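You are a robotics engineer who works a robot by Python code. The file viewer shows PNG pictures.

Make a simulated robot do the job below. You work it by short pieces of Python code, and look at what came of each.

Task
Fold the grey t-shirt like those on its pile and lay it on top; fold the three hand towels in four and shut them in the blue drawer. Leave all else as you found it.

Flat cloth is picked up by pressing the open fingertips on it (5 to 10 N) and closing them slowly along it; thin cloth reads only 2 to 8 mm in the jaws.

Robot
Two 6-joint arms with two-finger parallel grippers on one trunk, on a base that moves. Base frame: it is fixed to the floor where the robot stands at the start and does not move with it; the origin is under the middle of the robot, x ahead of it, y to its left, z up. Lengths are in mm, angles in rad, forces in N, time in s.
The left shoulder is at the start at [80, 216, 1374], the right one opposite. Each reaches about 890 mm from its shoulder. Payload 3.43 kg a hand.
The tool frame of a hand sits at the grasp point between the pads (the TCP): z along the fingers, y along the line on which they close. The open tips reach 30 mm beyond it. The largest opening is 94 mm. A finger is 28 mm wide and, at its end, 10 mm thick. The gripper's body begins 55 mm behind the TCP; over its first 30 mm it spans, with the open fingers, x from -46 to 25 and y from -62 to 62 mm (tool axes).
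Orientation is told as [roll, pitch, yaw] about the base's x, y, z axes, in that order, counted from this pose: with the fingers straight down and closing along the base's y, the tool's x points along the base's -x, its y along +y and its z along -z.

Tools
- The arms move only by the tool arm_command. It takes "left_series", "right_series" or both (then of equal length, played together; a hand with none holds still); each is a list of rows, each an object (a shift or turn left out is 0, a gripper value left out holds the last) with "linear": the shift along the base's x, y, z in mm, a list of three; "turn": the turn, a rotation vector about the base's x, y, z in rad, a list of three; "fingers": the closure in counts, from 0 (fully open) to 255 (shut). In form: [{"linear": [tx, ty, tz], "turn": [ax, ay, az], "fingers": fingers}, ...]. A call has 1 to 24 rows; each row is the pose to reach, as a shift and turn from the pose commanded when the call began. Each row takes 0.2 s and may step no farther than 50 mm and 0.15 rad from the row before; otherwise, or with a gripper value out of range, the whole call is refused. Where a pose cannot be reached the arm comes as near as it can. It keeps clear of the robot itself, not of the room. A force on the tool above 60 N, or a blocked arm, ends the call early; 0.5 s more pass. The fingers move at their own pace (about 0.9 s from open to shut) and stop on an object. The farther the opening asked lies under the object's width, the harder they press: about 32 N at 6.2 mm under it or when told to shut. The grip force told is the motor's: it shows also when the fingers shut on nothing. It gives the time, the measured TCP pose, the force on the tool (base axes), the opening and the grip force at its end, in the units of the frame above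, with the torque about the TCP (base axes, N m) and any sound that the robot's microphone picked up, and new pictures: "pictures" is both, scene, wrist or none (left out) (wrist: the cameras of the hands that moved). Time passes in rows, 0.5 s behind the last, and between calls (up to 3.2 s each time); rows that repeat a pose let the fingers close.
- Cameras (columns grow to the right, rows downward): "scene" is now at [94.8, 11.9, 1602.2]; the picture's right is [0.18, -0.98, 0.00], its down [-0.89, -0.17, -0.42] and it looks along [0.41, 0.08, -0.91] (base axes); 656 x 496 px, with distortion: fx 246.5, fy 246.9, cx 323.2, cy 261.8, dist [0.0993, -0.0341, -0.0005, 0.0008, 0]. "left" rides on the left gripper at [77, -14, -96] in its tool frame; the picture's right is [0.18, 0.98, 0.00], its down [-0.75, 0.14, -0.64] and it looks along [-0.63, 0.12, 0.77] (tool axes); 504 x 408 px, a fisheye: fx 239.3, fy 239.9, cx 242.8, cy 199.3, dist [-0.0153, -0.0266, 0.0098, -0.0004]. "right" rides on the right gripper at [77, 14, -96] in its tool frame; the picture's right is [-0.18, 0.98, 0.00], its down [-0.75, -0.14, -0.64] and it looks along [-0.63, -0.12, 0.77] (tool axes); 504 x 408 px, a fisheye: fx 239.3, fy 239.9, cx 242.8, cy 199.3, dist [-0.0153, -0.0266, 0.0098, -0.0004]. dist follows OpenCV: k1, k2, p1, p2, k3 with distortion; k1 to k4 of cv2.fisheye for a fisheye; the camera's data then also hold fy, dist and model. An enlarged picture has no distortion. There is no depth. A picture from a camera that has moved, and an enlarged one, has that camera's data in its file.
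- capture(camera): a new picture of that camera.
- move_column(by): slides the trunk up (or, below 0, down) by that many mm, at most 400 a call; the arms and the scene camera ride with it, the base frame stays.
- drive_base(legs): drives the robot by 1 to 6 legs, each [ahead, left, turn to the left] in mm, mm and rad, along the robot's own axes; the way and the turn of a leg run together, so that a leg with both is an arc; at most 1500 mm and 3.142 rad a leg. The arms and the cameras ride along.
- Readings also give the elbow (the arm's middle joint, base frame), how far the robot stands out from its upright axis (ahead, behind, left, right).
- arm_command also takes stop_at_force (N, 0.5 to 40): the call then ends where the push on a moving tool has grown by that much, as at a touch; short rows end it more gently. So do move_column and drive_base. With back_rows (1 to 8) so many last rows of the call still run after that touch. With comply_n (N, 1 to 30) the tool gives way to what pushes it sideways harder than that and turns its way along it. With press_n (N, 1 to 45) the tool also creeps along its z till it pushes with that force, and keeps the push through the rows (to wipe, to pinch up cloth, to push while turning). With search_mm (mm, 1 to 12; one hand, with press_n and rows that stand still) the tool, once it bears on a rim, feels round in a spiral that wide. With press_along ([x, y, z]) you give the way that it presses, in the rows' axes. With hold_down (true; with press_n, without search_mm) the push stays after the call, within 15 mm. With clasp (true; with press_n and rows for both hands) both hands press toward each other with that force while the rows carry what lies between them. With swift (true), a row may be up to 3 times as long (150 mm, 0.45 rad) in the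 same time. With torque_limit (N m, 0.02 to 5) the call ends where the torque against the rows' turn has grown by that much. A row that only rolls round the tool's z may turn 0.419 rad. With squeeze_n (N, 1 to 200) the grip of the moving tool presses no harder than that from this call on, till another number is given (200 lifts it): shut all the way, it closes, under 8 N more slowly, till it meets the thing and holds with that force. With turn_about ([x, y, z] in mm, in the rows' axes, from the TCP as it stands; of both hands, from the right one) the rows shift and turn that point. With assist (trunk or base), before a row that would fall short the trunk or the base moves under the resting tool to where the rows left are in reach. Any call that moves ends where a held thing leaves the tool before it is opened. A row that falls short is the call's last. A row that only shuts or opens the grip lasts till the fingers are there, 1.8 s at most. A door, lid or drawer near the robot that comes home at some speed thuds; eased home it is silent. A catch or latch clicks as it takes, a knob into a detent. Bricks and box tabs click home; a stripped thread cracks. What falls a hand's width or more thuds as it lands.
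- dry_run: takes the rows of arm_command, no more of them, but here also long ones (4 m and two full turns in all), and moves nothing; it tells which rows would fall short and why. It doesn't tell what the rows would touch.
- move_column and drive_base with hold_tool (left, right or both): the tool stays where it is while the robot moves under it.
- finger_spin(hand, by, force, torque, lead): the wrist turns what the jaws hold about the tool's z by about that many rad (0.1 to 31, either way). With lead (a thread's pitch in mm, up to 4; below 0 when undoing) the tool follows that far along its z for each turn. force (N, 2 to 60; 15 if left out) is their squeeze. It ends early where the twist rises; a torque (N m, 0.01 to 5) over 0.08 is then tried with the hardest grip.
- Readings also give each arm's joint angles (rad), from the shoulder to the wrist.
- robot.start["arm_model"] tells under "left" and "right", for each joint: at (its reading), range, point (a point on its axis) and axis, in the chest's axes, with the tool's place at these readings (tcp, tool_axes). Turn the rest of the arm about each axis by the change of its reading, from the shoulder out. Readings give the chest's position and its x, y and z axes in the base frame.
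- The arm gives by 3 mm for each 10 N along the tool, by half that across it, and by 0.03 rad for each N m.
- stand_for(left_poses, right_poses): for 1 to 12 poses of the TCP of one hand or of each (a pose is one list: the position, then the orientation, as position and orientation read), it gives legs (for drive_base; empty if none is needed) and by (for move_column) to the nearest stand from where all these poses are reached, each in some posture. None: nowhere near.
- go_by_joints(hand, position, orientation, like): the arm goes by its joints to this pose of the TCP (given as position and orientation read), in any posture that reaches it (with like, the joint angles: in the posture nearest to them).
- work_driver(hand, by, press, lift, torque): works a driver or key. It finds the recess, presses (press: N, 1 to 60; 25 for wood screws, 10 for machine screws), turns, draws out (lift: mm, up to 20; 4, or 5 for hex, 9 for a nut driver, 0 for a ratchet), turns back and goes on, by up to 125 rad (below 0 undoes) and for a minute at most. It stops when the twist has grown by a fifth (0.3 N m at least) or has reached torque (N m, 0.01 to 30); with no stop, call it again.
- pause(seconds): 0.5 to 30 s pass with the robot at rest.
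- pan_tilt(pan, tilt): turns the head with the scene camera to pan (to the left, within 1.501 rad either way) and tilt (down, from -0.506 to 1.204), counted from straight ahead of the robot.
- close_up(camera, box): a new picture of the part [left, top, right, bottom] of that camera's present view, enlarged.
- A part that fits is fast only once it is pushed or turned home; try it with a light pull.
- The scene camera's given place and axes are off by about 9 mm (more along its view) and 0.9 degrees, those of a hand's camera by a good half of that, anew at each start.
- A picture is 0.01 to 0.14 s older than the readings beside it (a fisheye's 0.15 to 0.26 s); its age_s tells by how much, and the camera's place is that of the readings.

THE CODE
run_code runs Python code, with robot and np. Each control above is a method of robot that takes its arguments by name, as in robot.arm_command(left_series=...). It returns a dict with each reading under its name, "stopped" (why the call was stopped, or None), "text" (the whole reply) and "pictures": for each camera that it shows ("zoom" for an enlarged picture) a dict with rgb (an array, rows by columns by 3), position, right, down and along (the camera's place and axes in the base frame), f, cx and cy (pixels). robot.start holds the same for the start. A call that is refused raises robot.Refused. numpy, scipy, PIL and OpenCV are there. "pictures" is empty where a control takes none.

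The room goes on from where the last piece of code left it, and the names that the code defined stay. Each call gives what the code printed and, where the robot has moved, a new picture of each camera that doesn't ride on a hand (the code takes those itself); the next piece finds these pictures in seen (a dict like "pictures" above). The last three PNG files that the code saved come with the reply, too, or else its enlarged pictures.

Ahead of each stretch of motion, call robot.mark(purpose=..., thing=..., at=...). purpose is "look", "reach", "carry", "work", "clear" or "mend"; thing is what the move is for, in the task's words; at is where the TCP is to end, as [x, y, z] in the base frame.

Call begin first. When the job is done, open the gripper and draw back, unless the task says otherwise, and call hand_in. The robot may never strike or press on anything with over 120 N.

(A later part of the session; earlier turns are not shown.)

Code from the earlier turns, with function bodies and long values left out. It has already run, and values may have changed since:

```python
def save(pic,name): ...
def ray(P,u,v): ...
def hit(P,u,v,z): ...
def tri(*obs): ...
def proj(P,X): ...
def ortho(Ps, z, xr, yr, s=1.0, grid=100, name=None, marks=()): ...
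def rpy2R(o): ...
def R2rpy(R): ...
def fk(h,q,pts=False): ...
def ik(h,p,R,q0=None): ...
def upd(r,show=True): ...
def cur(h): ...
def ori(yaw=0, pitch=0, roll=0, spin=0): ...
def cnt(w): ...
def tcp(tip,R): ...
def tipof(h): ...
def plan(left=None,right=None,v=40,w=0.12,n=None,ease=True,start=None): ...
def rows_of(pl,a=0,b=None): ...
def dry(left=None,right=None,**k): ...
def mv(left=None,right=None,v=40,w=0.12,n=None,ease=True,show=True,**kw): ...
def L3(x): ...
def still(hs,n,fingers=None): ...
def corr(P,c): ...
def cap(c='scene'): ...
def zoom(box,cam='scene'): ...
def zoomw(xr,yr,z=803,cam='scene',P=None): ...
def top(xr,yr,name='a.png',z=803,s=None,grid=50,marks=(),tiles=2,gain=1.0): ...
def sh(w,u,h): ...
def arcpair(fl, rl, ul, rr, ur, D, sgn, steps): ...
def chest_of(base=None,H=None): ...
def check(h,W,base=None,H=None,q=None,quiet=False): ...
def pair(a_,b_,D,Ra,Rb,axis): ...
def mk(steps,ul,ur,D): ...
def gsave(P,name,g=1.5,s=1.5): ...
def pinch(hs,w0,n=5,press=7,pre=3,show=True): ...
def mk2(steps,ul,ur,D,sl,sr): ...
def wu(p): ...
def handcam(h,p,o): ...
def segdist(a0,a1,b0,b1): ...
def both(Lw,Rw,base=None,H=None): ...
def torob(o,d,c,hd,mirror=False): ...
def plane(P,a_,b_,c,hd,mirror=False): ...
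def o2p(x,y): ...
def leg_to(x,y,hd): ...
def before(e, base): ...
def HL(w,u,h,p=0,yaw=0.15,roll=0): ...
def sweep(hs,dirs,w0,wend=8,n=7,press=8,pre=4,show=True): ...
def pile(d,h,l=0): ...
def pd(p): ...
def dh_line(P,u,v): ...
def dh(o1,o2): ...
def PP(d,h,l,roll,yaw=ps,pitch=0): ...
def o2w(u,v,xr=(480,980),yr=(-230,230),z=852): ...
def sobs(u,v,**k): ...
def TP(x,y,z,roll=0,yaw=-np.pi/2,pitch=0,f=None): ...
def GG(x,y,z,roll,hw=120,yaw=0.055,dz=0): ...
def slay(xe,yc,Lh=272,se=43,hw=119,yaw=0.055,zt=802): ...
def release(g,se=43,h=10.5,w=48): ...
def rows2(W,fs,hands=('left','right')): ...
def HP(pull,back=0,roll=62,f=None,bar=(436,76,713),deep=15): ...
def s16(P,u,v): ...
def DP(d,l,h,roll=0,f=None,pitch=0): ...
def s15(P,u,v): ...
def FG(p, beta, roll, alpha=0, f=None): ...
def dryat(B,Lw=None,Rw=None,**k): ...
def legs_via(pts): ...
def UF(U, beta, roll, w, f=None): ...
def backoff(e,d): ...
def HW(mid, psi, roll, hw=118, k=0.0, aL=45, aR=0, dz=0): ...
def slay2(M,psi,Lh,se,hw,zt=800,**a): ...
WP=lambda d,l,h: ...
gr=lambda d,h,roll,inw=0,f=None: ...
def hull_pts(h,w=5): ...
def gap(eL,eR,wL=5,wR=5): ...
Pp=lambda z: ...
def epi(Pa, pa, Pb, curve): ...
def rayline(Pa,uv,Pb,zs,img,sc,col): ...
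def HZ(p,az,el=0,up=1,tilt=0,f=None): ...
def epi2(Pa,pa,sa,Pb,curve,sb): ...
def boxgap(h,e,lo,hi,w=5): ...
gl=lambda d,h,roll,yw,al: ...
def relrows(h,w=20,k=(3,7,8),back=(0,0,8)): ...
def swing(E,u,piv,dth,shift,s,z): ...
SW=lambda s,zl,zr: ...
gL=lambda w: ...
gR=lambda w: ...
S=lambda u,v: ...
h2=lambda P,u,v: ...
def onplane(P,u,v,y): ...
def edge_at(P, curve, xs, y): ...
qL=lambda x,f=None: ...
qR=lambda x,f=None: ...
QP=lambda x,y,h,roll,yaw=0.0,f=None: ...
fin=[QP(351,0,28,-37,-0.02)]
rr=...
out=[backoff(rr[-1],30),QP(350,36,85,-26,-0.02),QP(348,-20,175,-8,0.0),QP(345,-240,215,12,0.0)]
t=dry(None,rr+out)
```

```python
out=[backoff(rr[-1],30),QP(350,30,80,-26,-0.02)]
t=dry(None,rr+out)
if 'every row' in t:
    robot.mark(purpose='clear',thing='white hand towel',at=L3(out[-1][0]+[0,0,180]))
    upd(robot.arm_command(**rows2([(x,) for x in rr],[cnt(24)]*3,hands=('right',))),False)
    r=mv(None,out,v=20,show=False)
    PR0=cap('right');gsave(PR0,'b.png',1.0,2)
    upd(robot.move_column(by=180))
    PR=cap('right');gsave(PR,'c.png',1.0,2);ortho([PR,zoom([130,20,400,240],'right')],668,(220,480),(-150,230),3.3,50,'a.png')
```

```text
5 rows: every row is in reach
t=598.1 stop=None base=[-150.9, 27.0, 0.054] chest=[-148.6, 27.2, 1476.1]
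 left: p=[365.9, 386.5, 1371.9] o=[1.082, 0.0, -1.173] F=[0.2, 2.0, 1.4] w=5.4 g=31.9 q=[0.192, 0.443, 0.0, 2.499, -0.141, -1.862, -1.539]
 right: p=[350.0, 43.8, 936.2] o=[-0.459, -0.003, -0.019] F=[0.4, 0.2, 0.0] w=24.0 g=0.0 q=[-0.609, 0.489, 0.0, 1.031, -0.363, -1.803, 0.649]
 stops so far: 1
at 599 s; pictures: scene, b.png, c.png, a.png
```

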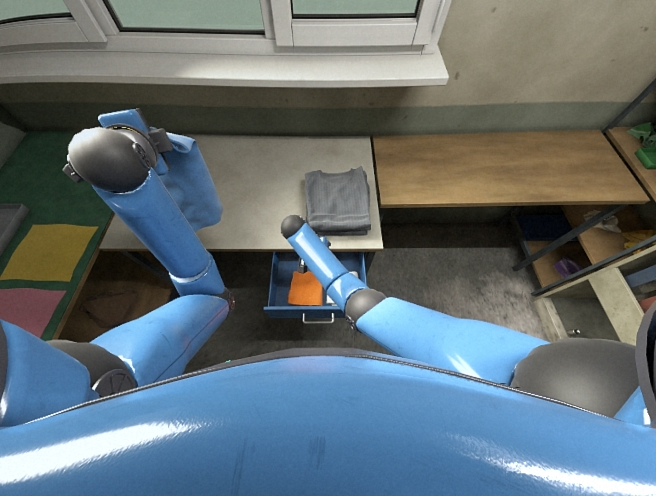

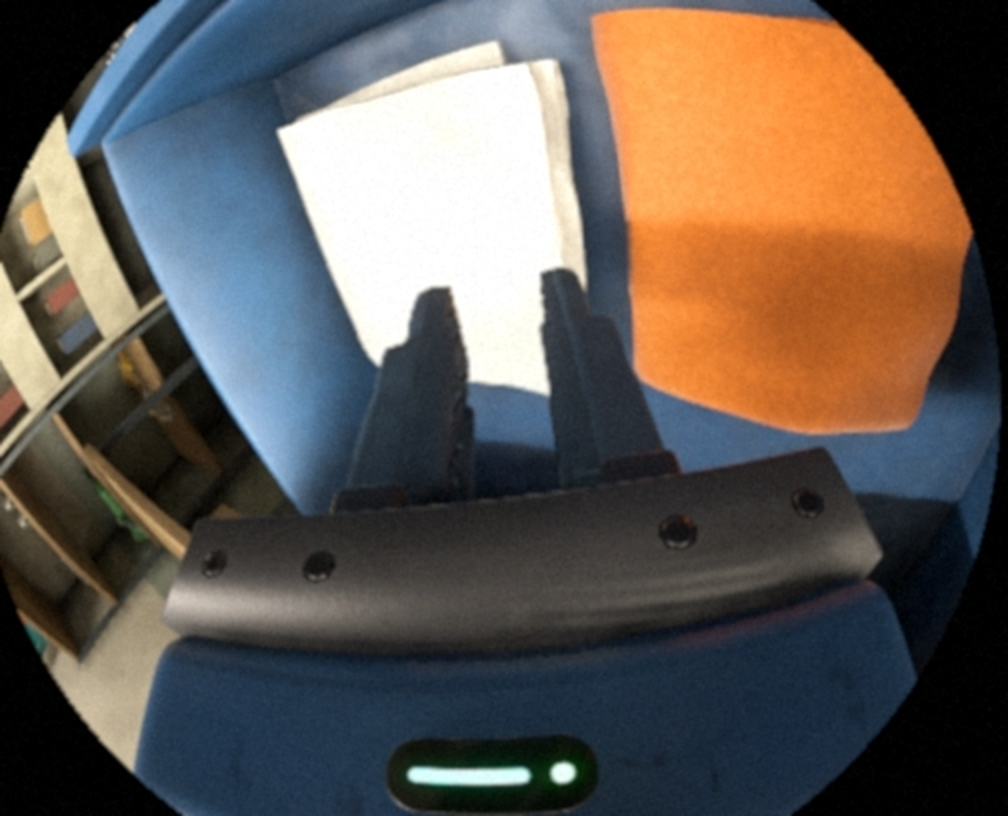

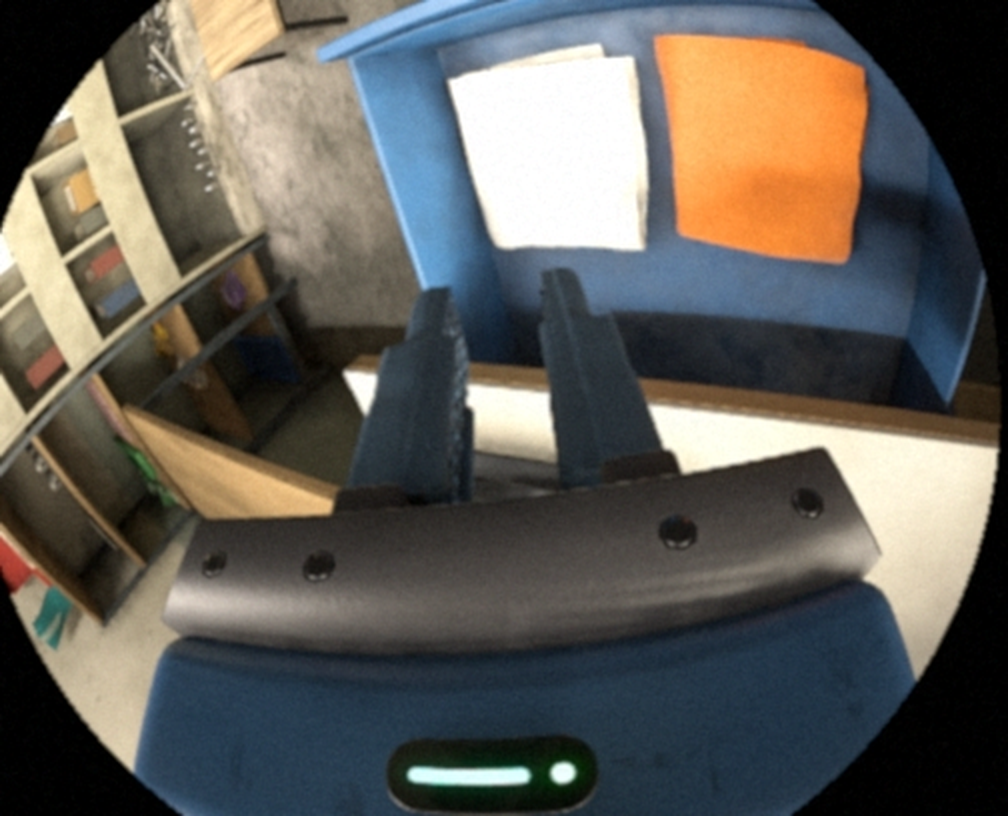

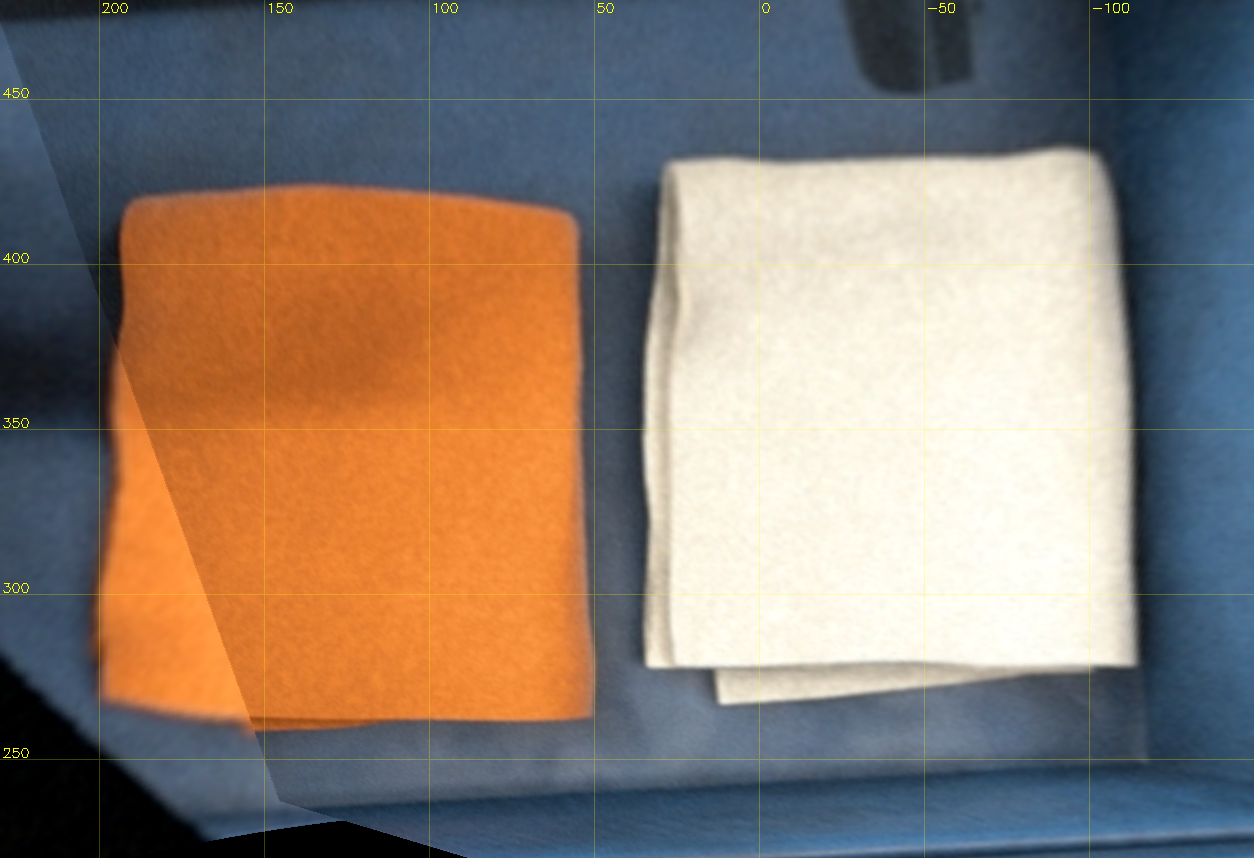

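```python
# heights of the two towels from the two right-camera views
for nm,a,b in [('W near spine',(278,129),(449,79)),('W near end',(556,60),(634,57)),('O near spine',(592,16),(655,37)),('O far spine',(637,378),(679,233))]: print(nm,tri(h2(PR0,*a),h2(PR,*b)))
Lw=[FG([385,270,1270],0.85,50),FG([358,140,1140],1.45,28),QP(352,85,400,6,0.02),QP(351,75,362,-4,0.0)]
Rw=[QP(348,-120,275,-8),QP(345,-270,260,12),QP(345,-300,255,15),QP(345,-300,255,15)]
both(Lw,Rw);dry(Lw,Rw,v=28,w=0.1)
check('left',[QP(351,50,318,-8),QP(351,0,290,-14),QP(351,-60,220,-21),QP(351,-106,165,-25),QP(351,15,80,-30)],q=np.array([-0.3,0.3,0,1.5,0,-1.9,0.2]))
check('left',[QP(351,15,80,-30),QP(351,18,52,-38)],None,1400,q=np.array([-0.3,0.3,0,1.2,0,-1.5,0.2]))
```

```text
W near spine (array([ 277.6, -112.6,  668.4]), [0.5, 0.5])
W near end (array([277.8,  31.8, 652.1]), [0.5, 0.5])
O near spine (array([262.3,  51.3, 662.9]), [0.9, 0.9])
O far spine (array([413.3,  57.2, 669.7]), [0.6, 0.6])
err 0.0 0.0 [-0.37  0.42  2.23 -0.89 -2.   -1.07] [-0.18  0.17  1.62 -0.14 -1.82  0.2 ] gap 316 elb z 1160 1126
err 66.7 0.0 [-0.55  0.36  1.84 -0.67 -2.01 -0.05] [ 0.38  0.19  1.54  0.2  -1.79 -0.29] gap 355 elb z 1150 1127
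err 26.2 0.0 [-0.46  0.36  1.71 -0.12 -2.01  0.37] [ 0.47  0.23  1.45  0.24 -1.79 -0.37] gap 387 elb z 1150 1132
err 0.0 0.0 [-0.4   0.34  1.67  0.07 -1.98  0.37] [ 0.47  0.23  1.45  0.24 -1.79 -0.37] gap 404 elb z 1147 1132
21 rows: left hand would fall short: row 8, 9, 10, 11, 12, 13, 14, 15, 16, 17, 18, 19, 20, 21 (row 8: joint 5 at its end (1 is at the shoulder); short by 24.0 mm and 0.105 rad; no clear posture reaches the last pose from here; it does with the base -100.0 mm ahead and 0.0 to the left; with assist the robot looks for a place from which the rows are in reach)
left [351.0, 54.2, 997.7] err 0.0 [-0.42  0.31  0.    1.55  0.13 -1.82  0.4 ] elbow [  57.  194. 1143.] wrist [ 351.   83. 1201.]
left [351.0, 7.3, 969.1] err 0.0 [-0.47  0.33  0.    1.43  0.22 -1.65  0.44] elbow [  59.  185. 1146.] wrist [ 351.   57. 1168.]
left [351.0, -49.2, 898.0] err 0.0 [-0.53  0.39  0.    1.08  0.34 -1.32  0.42] elbow [  73.  168. 1156.] wrist [ 351.   24. 1089.]
left [351.0, -93.3, 842.2] err 0.0 [-0.59  0.56  0.    0.59  0.46 -0.98  0.31] elbow [ 113.  133. 1190.] wrist [ 351.   -7. 1028.]
left [351.0, 30.0, 756.0] err 15.8 [-0.32  0.58  0.    0.22  0.73 -0.75 -0.25] elbow [ 141.  186. 1194.] wrist [335. 132. 945.]
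left [351.0, 30.0, 756.0] err 0.0 [-0.31  0.35  0.    0.89  0.56 -1.15  0.05] elbow [  73.  206. 1072.] wrist [351. 133. 934.]
left [351.0, 36.5, 725.6] err 0.0 [-0.25  0.46  0.    0.53  0.79 -1.01 -0.25] elbow [ 110.  210. 1092.] wrist [351. 163. 887.]
at 599 s; pictures: scene
```

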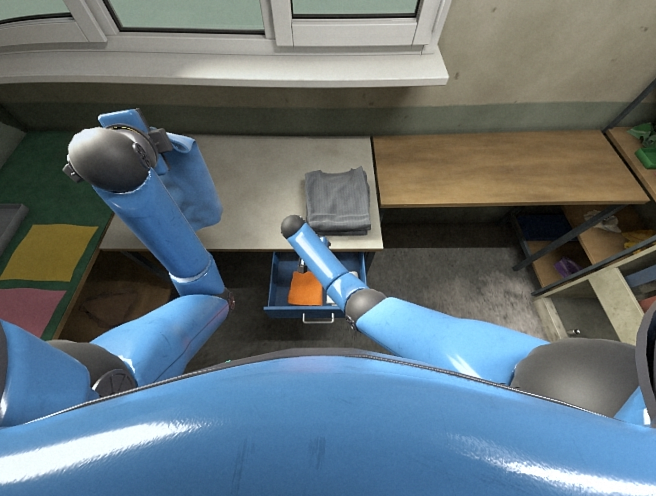

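```python
Lw=[FG([382,280,1215],0.45,54),FG([360,160,1085],0.75,40),FG([353,100,1022],1.25,18),QP(351,78,355,-4,0.0)]
Rw=[QP(348,-150,275,-5),QP(345,-290,258,14),QP(345,-300,255,15),QP(345,-300,255,15)]
both(Lw,Rw);t=dry(Lw,Rw,v=28,w=0.1)
if 'every row' in t:
    robot.mark(purpose='carry',thing='blue hand towel',at=L3(Lw[-1][0]))
    r=mv(Lw,Rw,v=28,w=0.1)
```

```text
err 0.0 0.0 [-0.22  0.11  2.39 -0.49 -1.65 -1.22] [-0.08  0.15  1.65 -0.09 -1.81  0.11] gap 387 elb z 1120 1124
err 0.0 0.0 [-0.58  0.16  1.98 -0.69 -1.83 -0.59] [ 0.44  0.22  1.49  0.23 -1.79 -0.34] gap 351 elb z 1124 1130
err 3.3 0.0 [-0.54  0.34  1.65 -0.35 -2.01  0.02] [ 0.47  0.23  1.45  0.24 -1.79 -0.37] gap 364 elb z 1148 1132
err 0.0 0.0 [-0.39  0.33  1.66  0.07 -1.96  0.37] [ 0.47  0.23  1.45  0.24 -1.79 -0.37] gap 406 elb z 1145 1132
26 rows: left hand would fall short: row 19 (row 19: joint 5 at its end (1 is at the shoulder); short by 5.0 mm and 0.105 rad; no clear posture reaches the last pose from here; it does with the base -100.0 mm ahead and 0.0 to the left; with assist the robot looks for a place from which the rows are in reach)
at 599 s; pictures: scene
```

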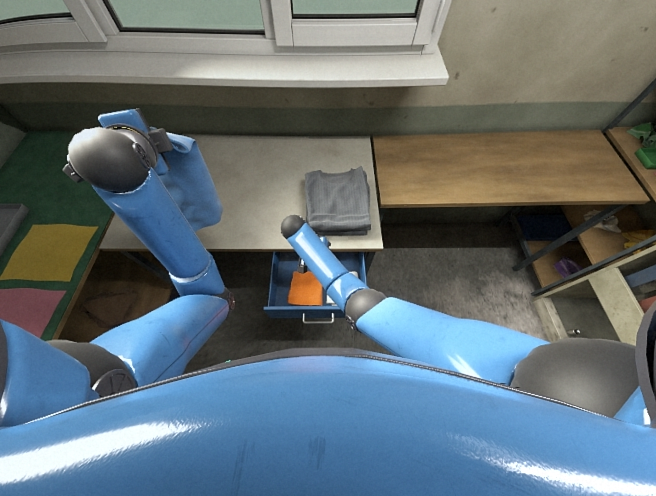

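```python
PR=cap('right');gsave(PR,'b.png',1.0,2);PL=cap('left');gsave(PL,'c.png',1.1,2)
Zs=zoom([275,225,375,320]);gsave(Zs,'a.png',1.1,1.6)
```

```text
at 599 s; pictures: b.png, c.png, a.png
```

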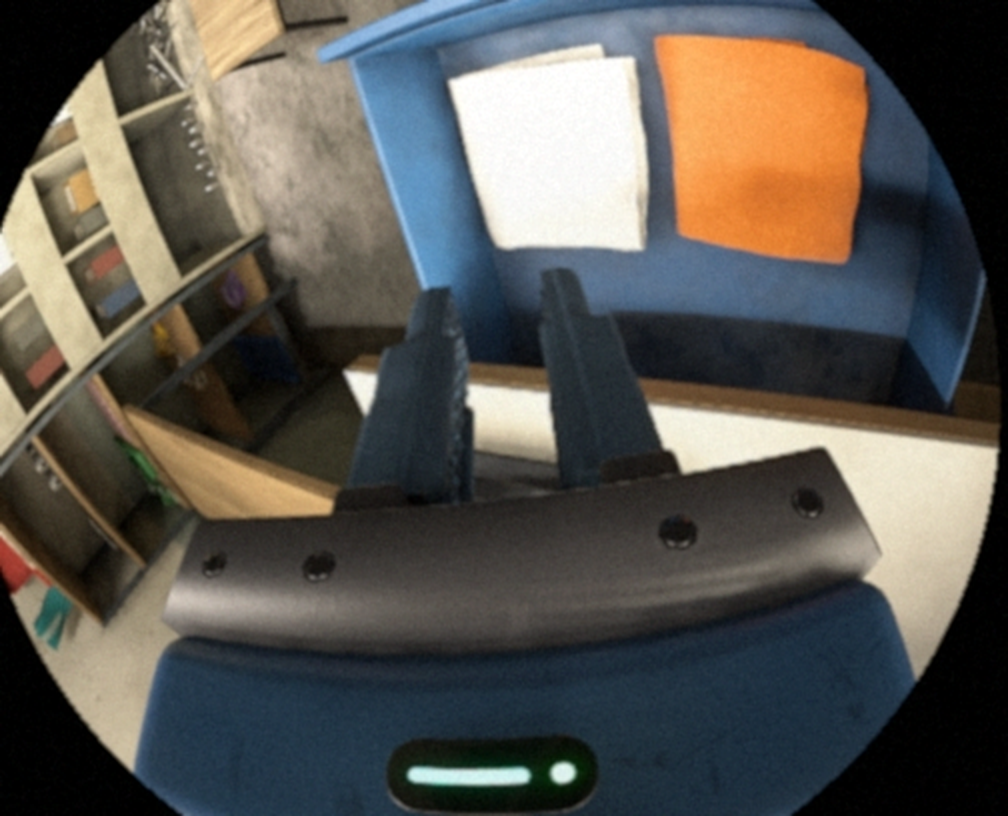

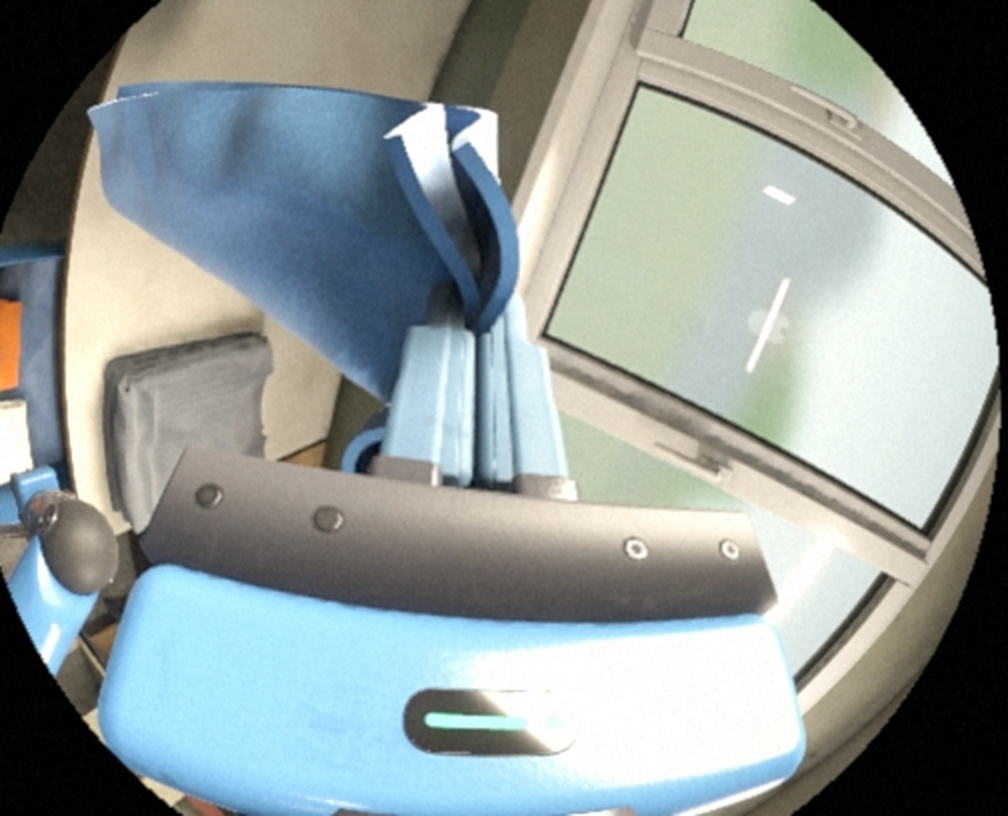

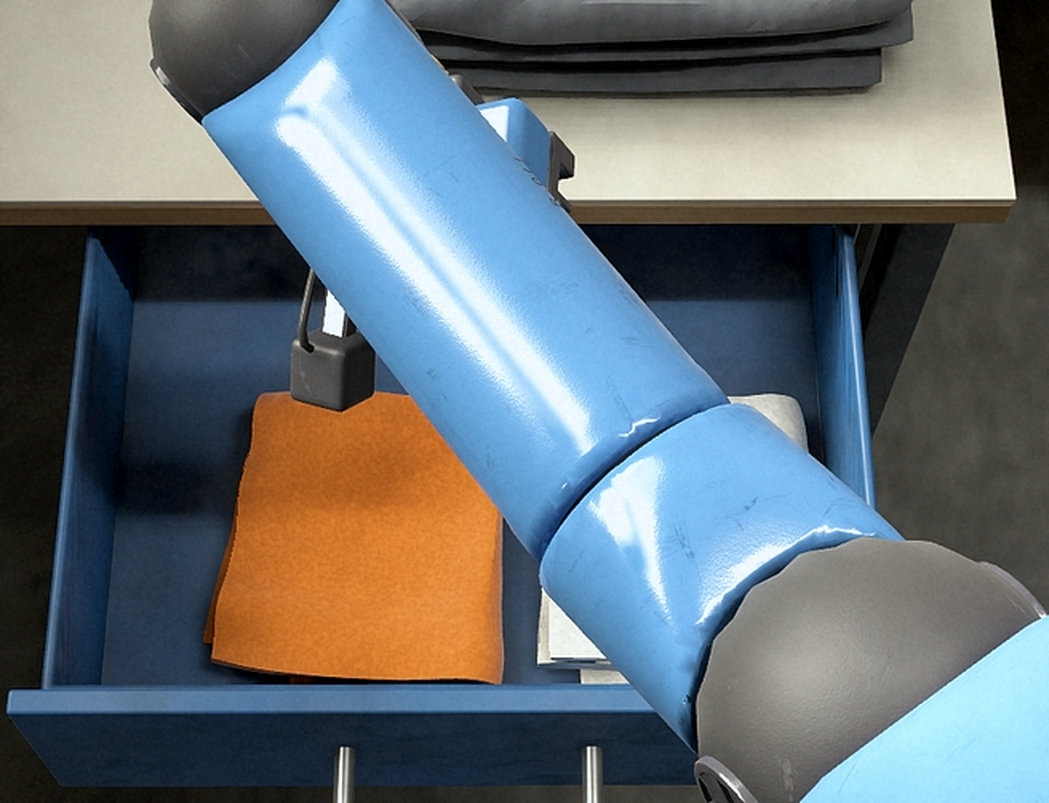

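```python
Lw=[FG([382,280,1215],0.45,54),FG([360,160,1078],0.68,40),FG([353,100,1010],1.05,19),QP(351,78,352,-4,0.0)]
both(Lw,Rw);t=dry(Lw,Rw,v=28,w=0.1)
if 'every row' in t:
    robot.mark(purpose='carry',thing='blue hand towel',at=L3(Lw[-1][0]))
    r=mv(Lw,Rw,v=28,w=0.1)
    for i in range(2): cap('left')
```

```text
err 0.0 0.0 [-0.22  0.11  2.39 -0.49 -1.65 -1.22] [-0.08  0.15  1.65 -0.09 -1.81  0.11] gap 387 elb z 1120 1124
err 0.0 0.0 [-0.57  0.12  2.   -0.66 -1.78 -0.63] [ 0.44  0.22  1.49  0.23 -1.79 -0.34] gap 354 elb z 1121 1130
err 0.0 0.0 [-0.55  0.3   1.67 -0.36 -1.94 -0.16] [ 0.47  0.23  1.45  0.24 -1.79 -0.37] gap 360 elb z 1141 1132
err 0.0 0.0 [-0.39  0.33  1.65  0.07 -1.95  0.37] [ 0.47  0.23  1.45  0.24 -1.79 -0.37] gap 406 elb z 1145 1132
27 rows: every row is in reach
t=605.9 stop=None base=[-150.9, 27.0, 0.054] chest=[-148.7, 26.8, 1476.2]
 left: p=[350.6, 80.2, 1032.4] o=[-0.075, 0.002, -0.004] F=[-1.3, -1.0, 0.3] w=5.1 g=32.2 q=[-0.389, 0.325, 0.0, 1.655, 0.077, -1.957, 0.363]
 right: p=[345.3, -307.8, 934.8] o=[0.26, 0.005, -0.002] F=[-0.5, -0.4, -0.8] w=24.0 g=0.4 q=[0.464, 0.236, 0.0, 1.452, 0.241, -1.792, -0.368]
 left joints allow a turn about the tool's z of: [3.316, -2.618]
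 right joints allow a turn about the tool's z of: [3.316, -2.618]
 stops so far: 1
at 607 s; pictures: scene
```

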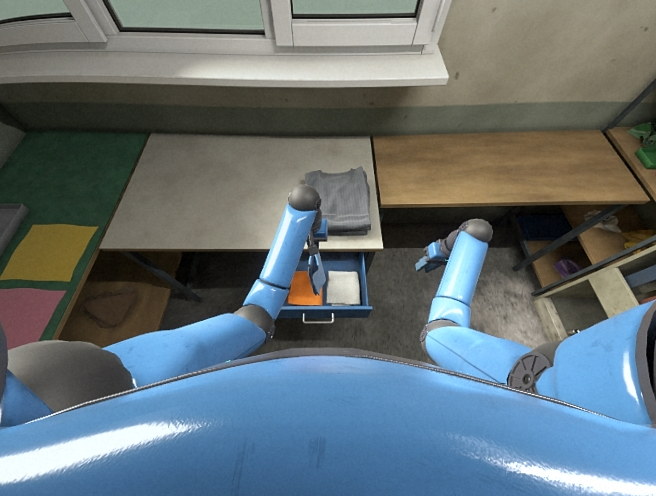

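```python
PR=cap('right');gsave(PR,'c.png',1.1,2)
uv=proj(PR,[[351,70,760]])[0];print(uv)
ZR=zoom([max(0,uv[0]-70),max(0,uv[1]-70),min(504,uv[0]+70),uv[1]+70],'right');gsave(ZR,'b.png',1.1,2)
Zs=zoom([290,235,370,315]);gsave(Zs,'a.png',1.1,1.6)
```

```text
[423.345  80.585]
at 609 s; pictures: c.png, b.png, a.png
```

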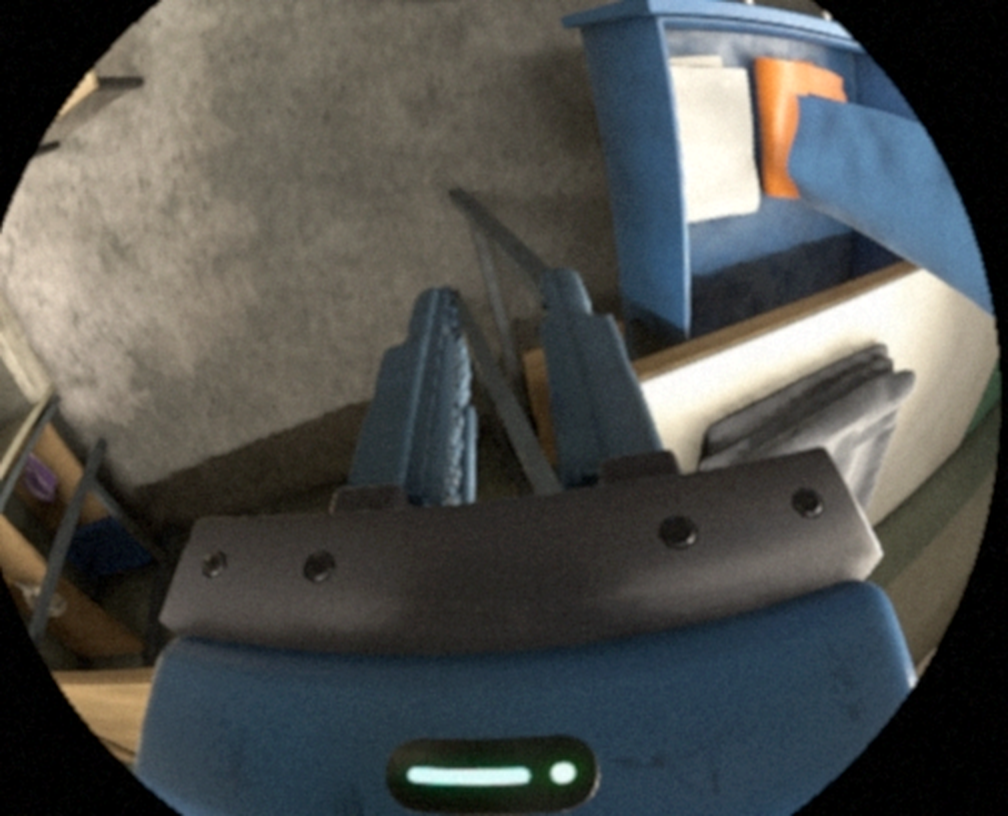

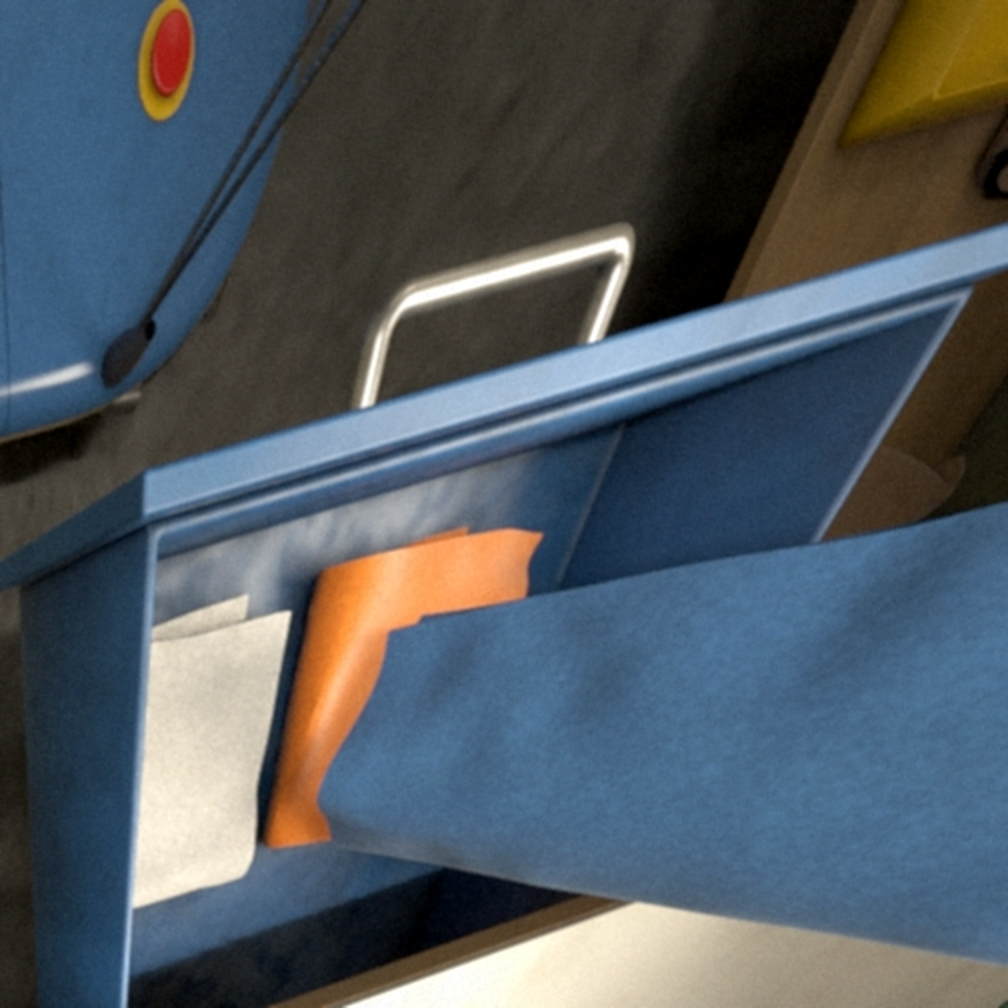

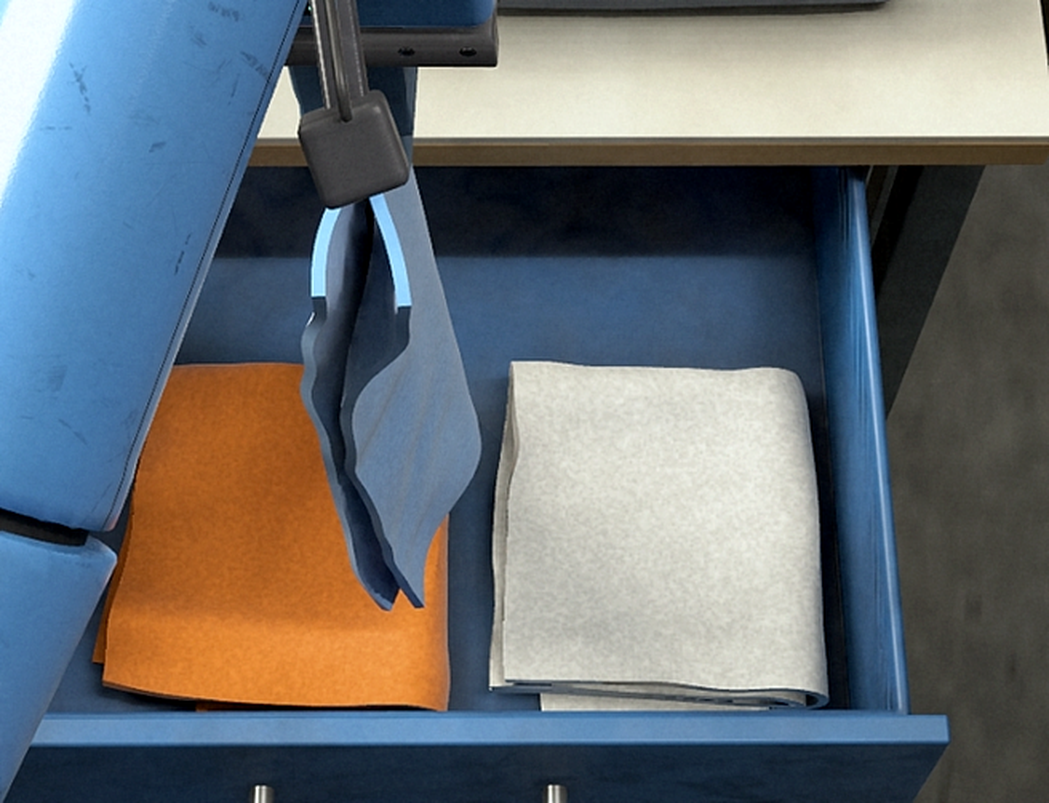

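```python
print(tri(s16(Zs,420,606),h2(ZR,390,632)),tri(s16(Zs,387,610),h2(ZR,421,617)))
for p in [(435,540),(470,480),(481,440)]: print(epi2(Zs,p,1.6,ZR,[(390,632),(378,680),(345,740),(322,790),(320,810),(330,838)],2))
print(tipof('left'))
```

```text
(array([297.9,  62.9, 700.6]), [0.9, 0.9]) (array([294.2,  76.7, 704.5]), [1.0, 1.0])
(array([325.2,  57.7, 705.7]), 0.0, array([371., 692.]))
(array([352.2,  43.9, 709.1]), 0.1, array([339., 752.]))
(array([371.6,  40. , 708.4]), 0.0, array([322., 790.]))
[ 350.531   77.952 1002.484]
at 609 s; pictures: none, as the robot has not moved
```

```python
Ab=[QP(346,98,342,-4),QP(345,85,326,-5),QP(345,45,316,-8),QP(345,0,304,-12),QP(345,-35,283,-16),QP(345,-70,238,-20),QP(345,-94,195,-23),QP(345,-104,175,-25)]
t=dry(Ab,None,v=16)
if 'every row' in t:
    robot.mark(purpose='work',thing='blue hand towel',at=L3(Ab[-1][0]))
    r=mv(Ab,None,v=16)
    Ps=top((220,480),(-150,130),'a.png',z=680,gain=1.2)
    PL=cap('left');gsave(PL,'b.png',1.0,2)
```

```text
20 rows: every row is in reach
t=613.6 stop=None base=[-150.9, 27.0, 0.054] chest=[-148.6, 26.6, 1476.2]
 left: p=[345.0, -91.2, 852.2] o=[-0.428, 0.003, 0.005] F=[-0.8, 0.6, 2.6] w=5.1 g=32.2 q=[-0.588, 0.499, 0.0, 0.745, 0.422, -1.058, 0.367]
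 right: p=[345.5, -308.7, 934.4] o=[0.26, 0.005, -0.002] F=[-1.9, -0.4, -0.1] w=24.0 g=0.2 q=[0.466, 0.237, 0.0, 1.45, 0.241, -1.791, -0.37]
 left joints allow a turn about the tool's z of: [3.316, -2.618]
 stops so far: 1
at 614 s; pictures: scene, a.png, b.png
```

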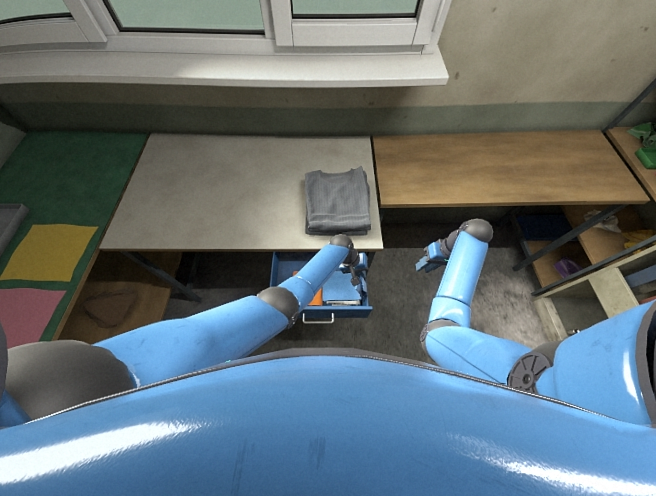

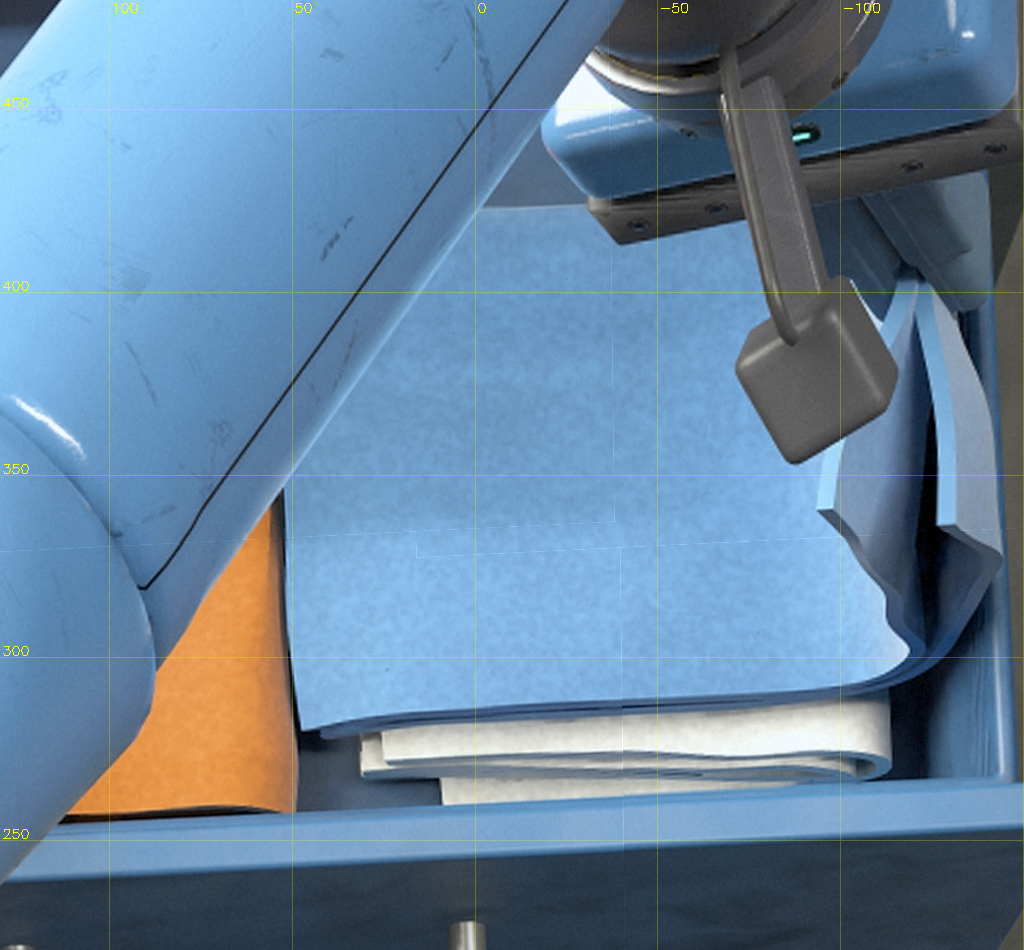

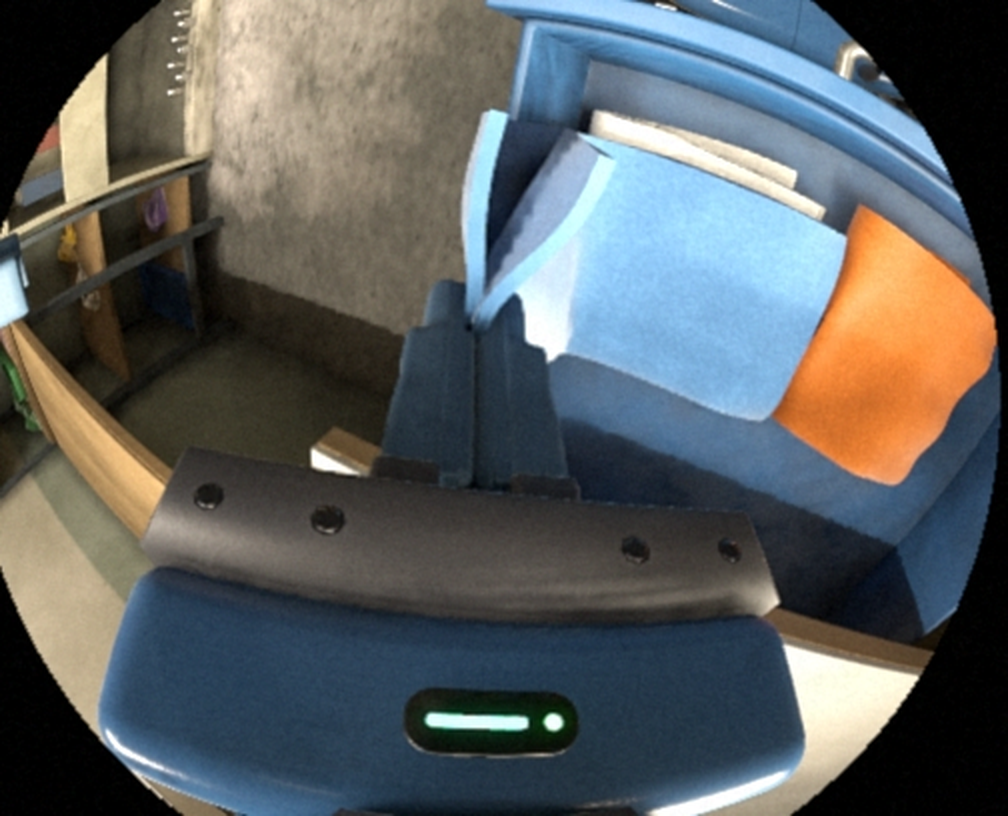

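```python
upd(robot.move_column(by=-105,hold_tool='left'),False)
Bb=[QP(349,-84,155,-25,0.02),QP(352,-40,118,-27,0.04),QP(353,5,86,-31,0.05),QP(353,22,68,-35,0.05),QP(353,23,53,-38,0.05)]
t=dry(Bb,None,v=16)
if 'every row' in t:
    robot.mark(purpose='work',thing='blue hand towel',at=L3(Bb[-1][0]))
    r=mv(Bb,None,v=16)
    Ps=top((220,480),(-150,130),'a.png',z=692,gain=1.2)
    PL=cap('left');gsave(PL,'b.png',1.0,2)
```

```text
14 rows: every row is in reach
t=619.4 stop=None base=[-150.9, 27.0, 0.054] chest=[-148.9, 26.8, 1371.0]
 left: p=[351.6, 41.5, 726.8] o=[-0.658, -0.007, 0.051] F=[-1.0, 0.2, 3.1] w=5.1 g=32.1 q=[-0.239, 0.321, 0.0, 0.878, 0.716, -1.131, -0.059]
 right: p=[345.4, -308.9, 830.1] o=[0.26, 0.005, -0.002] F=[-0.4, -0.4, 0.8] w=24.0 g=0.0 q=[0.466, 0.237, 0.0, 1.452, 0.241, -1.794, -0.37]
 left joints allow a turn about the tool's z of: [2.793, -2.967]
 stops so far: 1
at 619 s; pictures: scene, a.png, b.png
```

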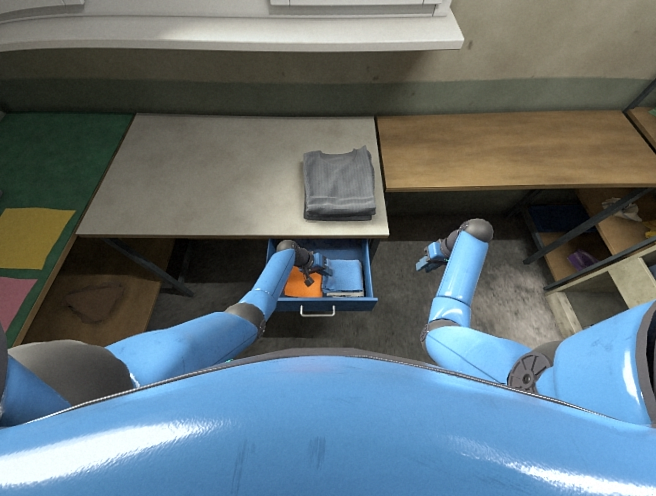

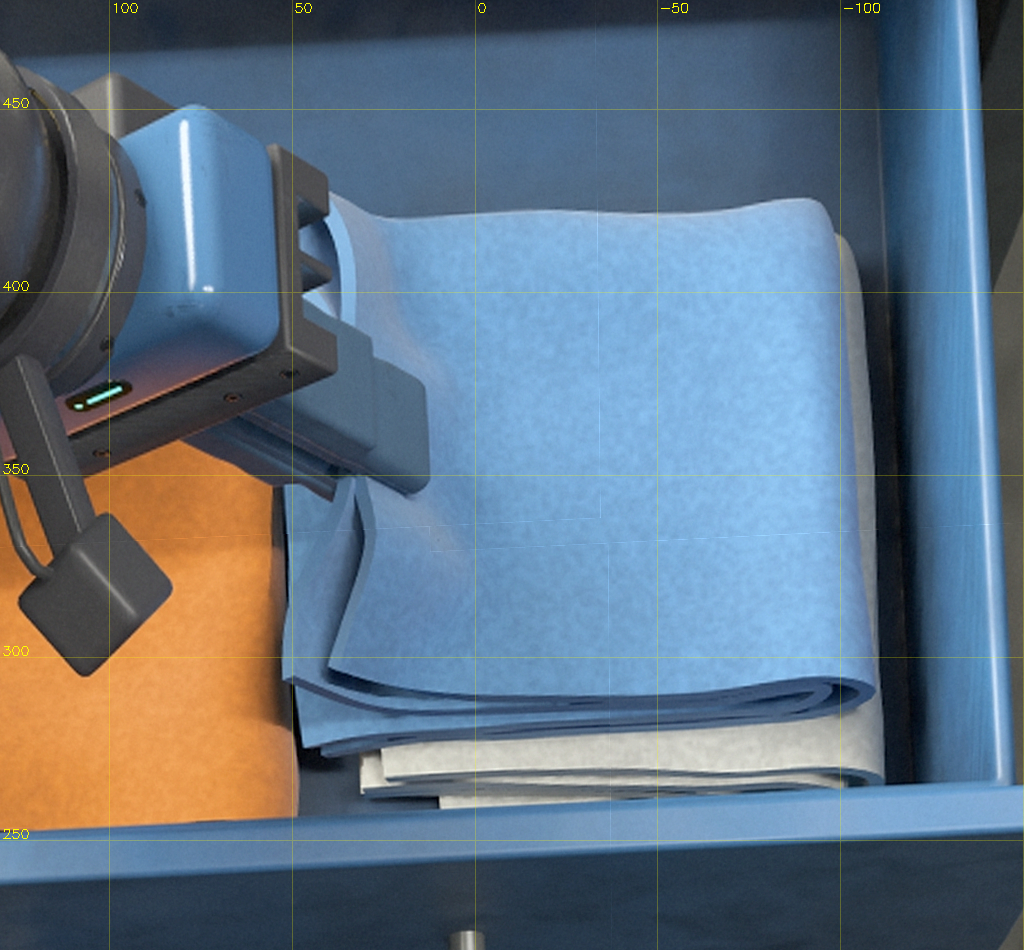

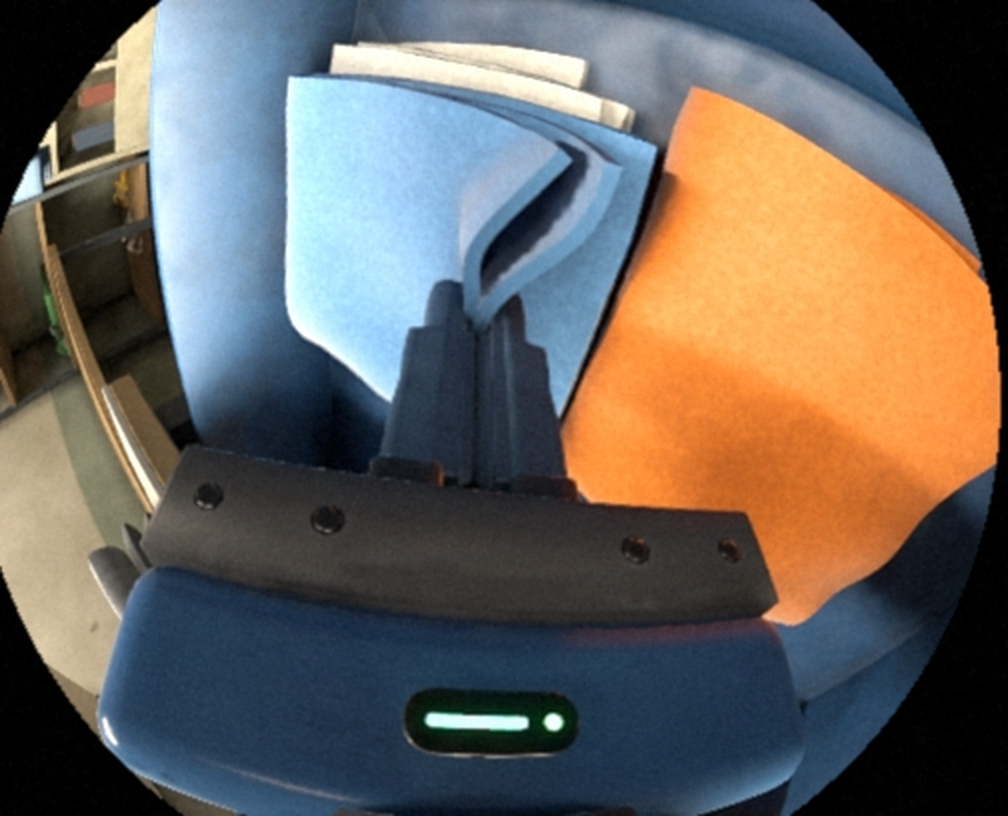

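```python
import inspect
rl=relrows('left',k=(3,8,9),back=(0,0,6))
for e in rl: print(e[0])
robot.mark(purpose='clear',thing='blue hand towel',at=L3(QP(352,50,120,-26,0.05)[0]))
r=upd(robot.arm_command(**rows2([(x,) for x in rl],[cnt(24)]*3,hands=('left',))))
W=[backoff(rl[-1],28),QP(352,50,120,-26,0.05)]
print([w[0] for w in W])
r=mv(left=W,v=25)
zoomw((230,470),(-130,260),690)
P=cap('left');gsave(P,'b.png',1.3,2)
```

```text
[351.708  39.129 728.635]
[351.888  35.177 731.692]
[351.704  38.049 737.051]
t=620.4 stop=None base=[-150.9, 27.0, 0.054] chest=[-148.7, 27.0, 1371.0]
 left: p=[351.9, 37.8, 737.4] o=[-0.658, 0.002, 0.051] F=[-0.6, 0.4, 1.8] w=24.0 g=0.1 q=[-0.246, 0.309, 0.0, 0.932, 0.702, -1.166, -0.016]
 right: p=[345.4, -308.8, 830.1] o=[0.26, 0.005, -0.002] F=[-0.4, -0.3, 0.8] w=24.0 g=0.0 q=[0.466, 0.237, 0.0, 1.452, 0.241, -1.794, -0.37]
 left joints allow a turn about the tool's z of: [2.967, -2.967]
 stops so far: 1
[array([350.677,  55.142, 759.204]), array([351.343,  63.135, 796.964])]
t=621.7 stop=None base=[-150.9, 27.0, 0.054] chest=[-148.8, 26.8, 1371.0]
 left: p=[351.2, 63.3, 796.3] o=[-0.459, -0.002, 0.049] F=[0.1, -0.9, 1.0] w=24.0 g=0.0 q=[-0.267, 0.236, 0.0, 1.304, 0.447, -1.426, 0.222]
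 right: p=[345.4, -308.9, 830.0] o=[0.26, 0.005, -0.002] F=[-0.5, -0.3, 0.8] w=24.0 g=0.0 q=[0.466, 0.237, 0.0, 1.452, 0.241, -1.794, -0.37]
 left joints allow a turn about the tool's z of: [3.142, -2.793]
 stops so far: 1
at 622 s; pictures: scene, b.png
```

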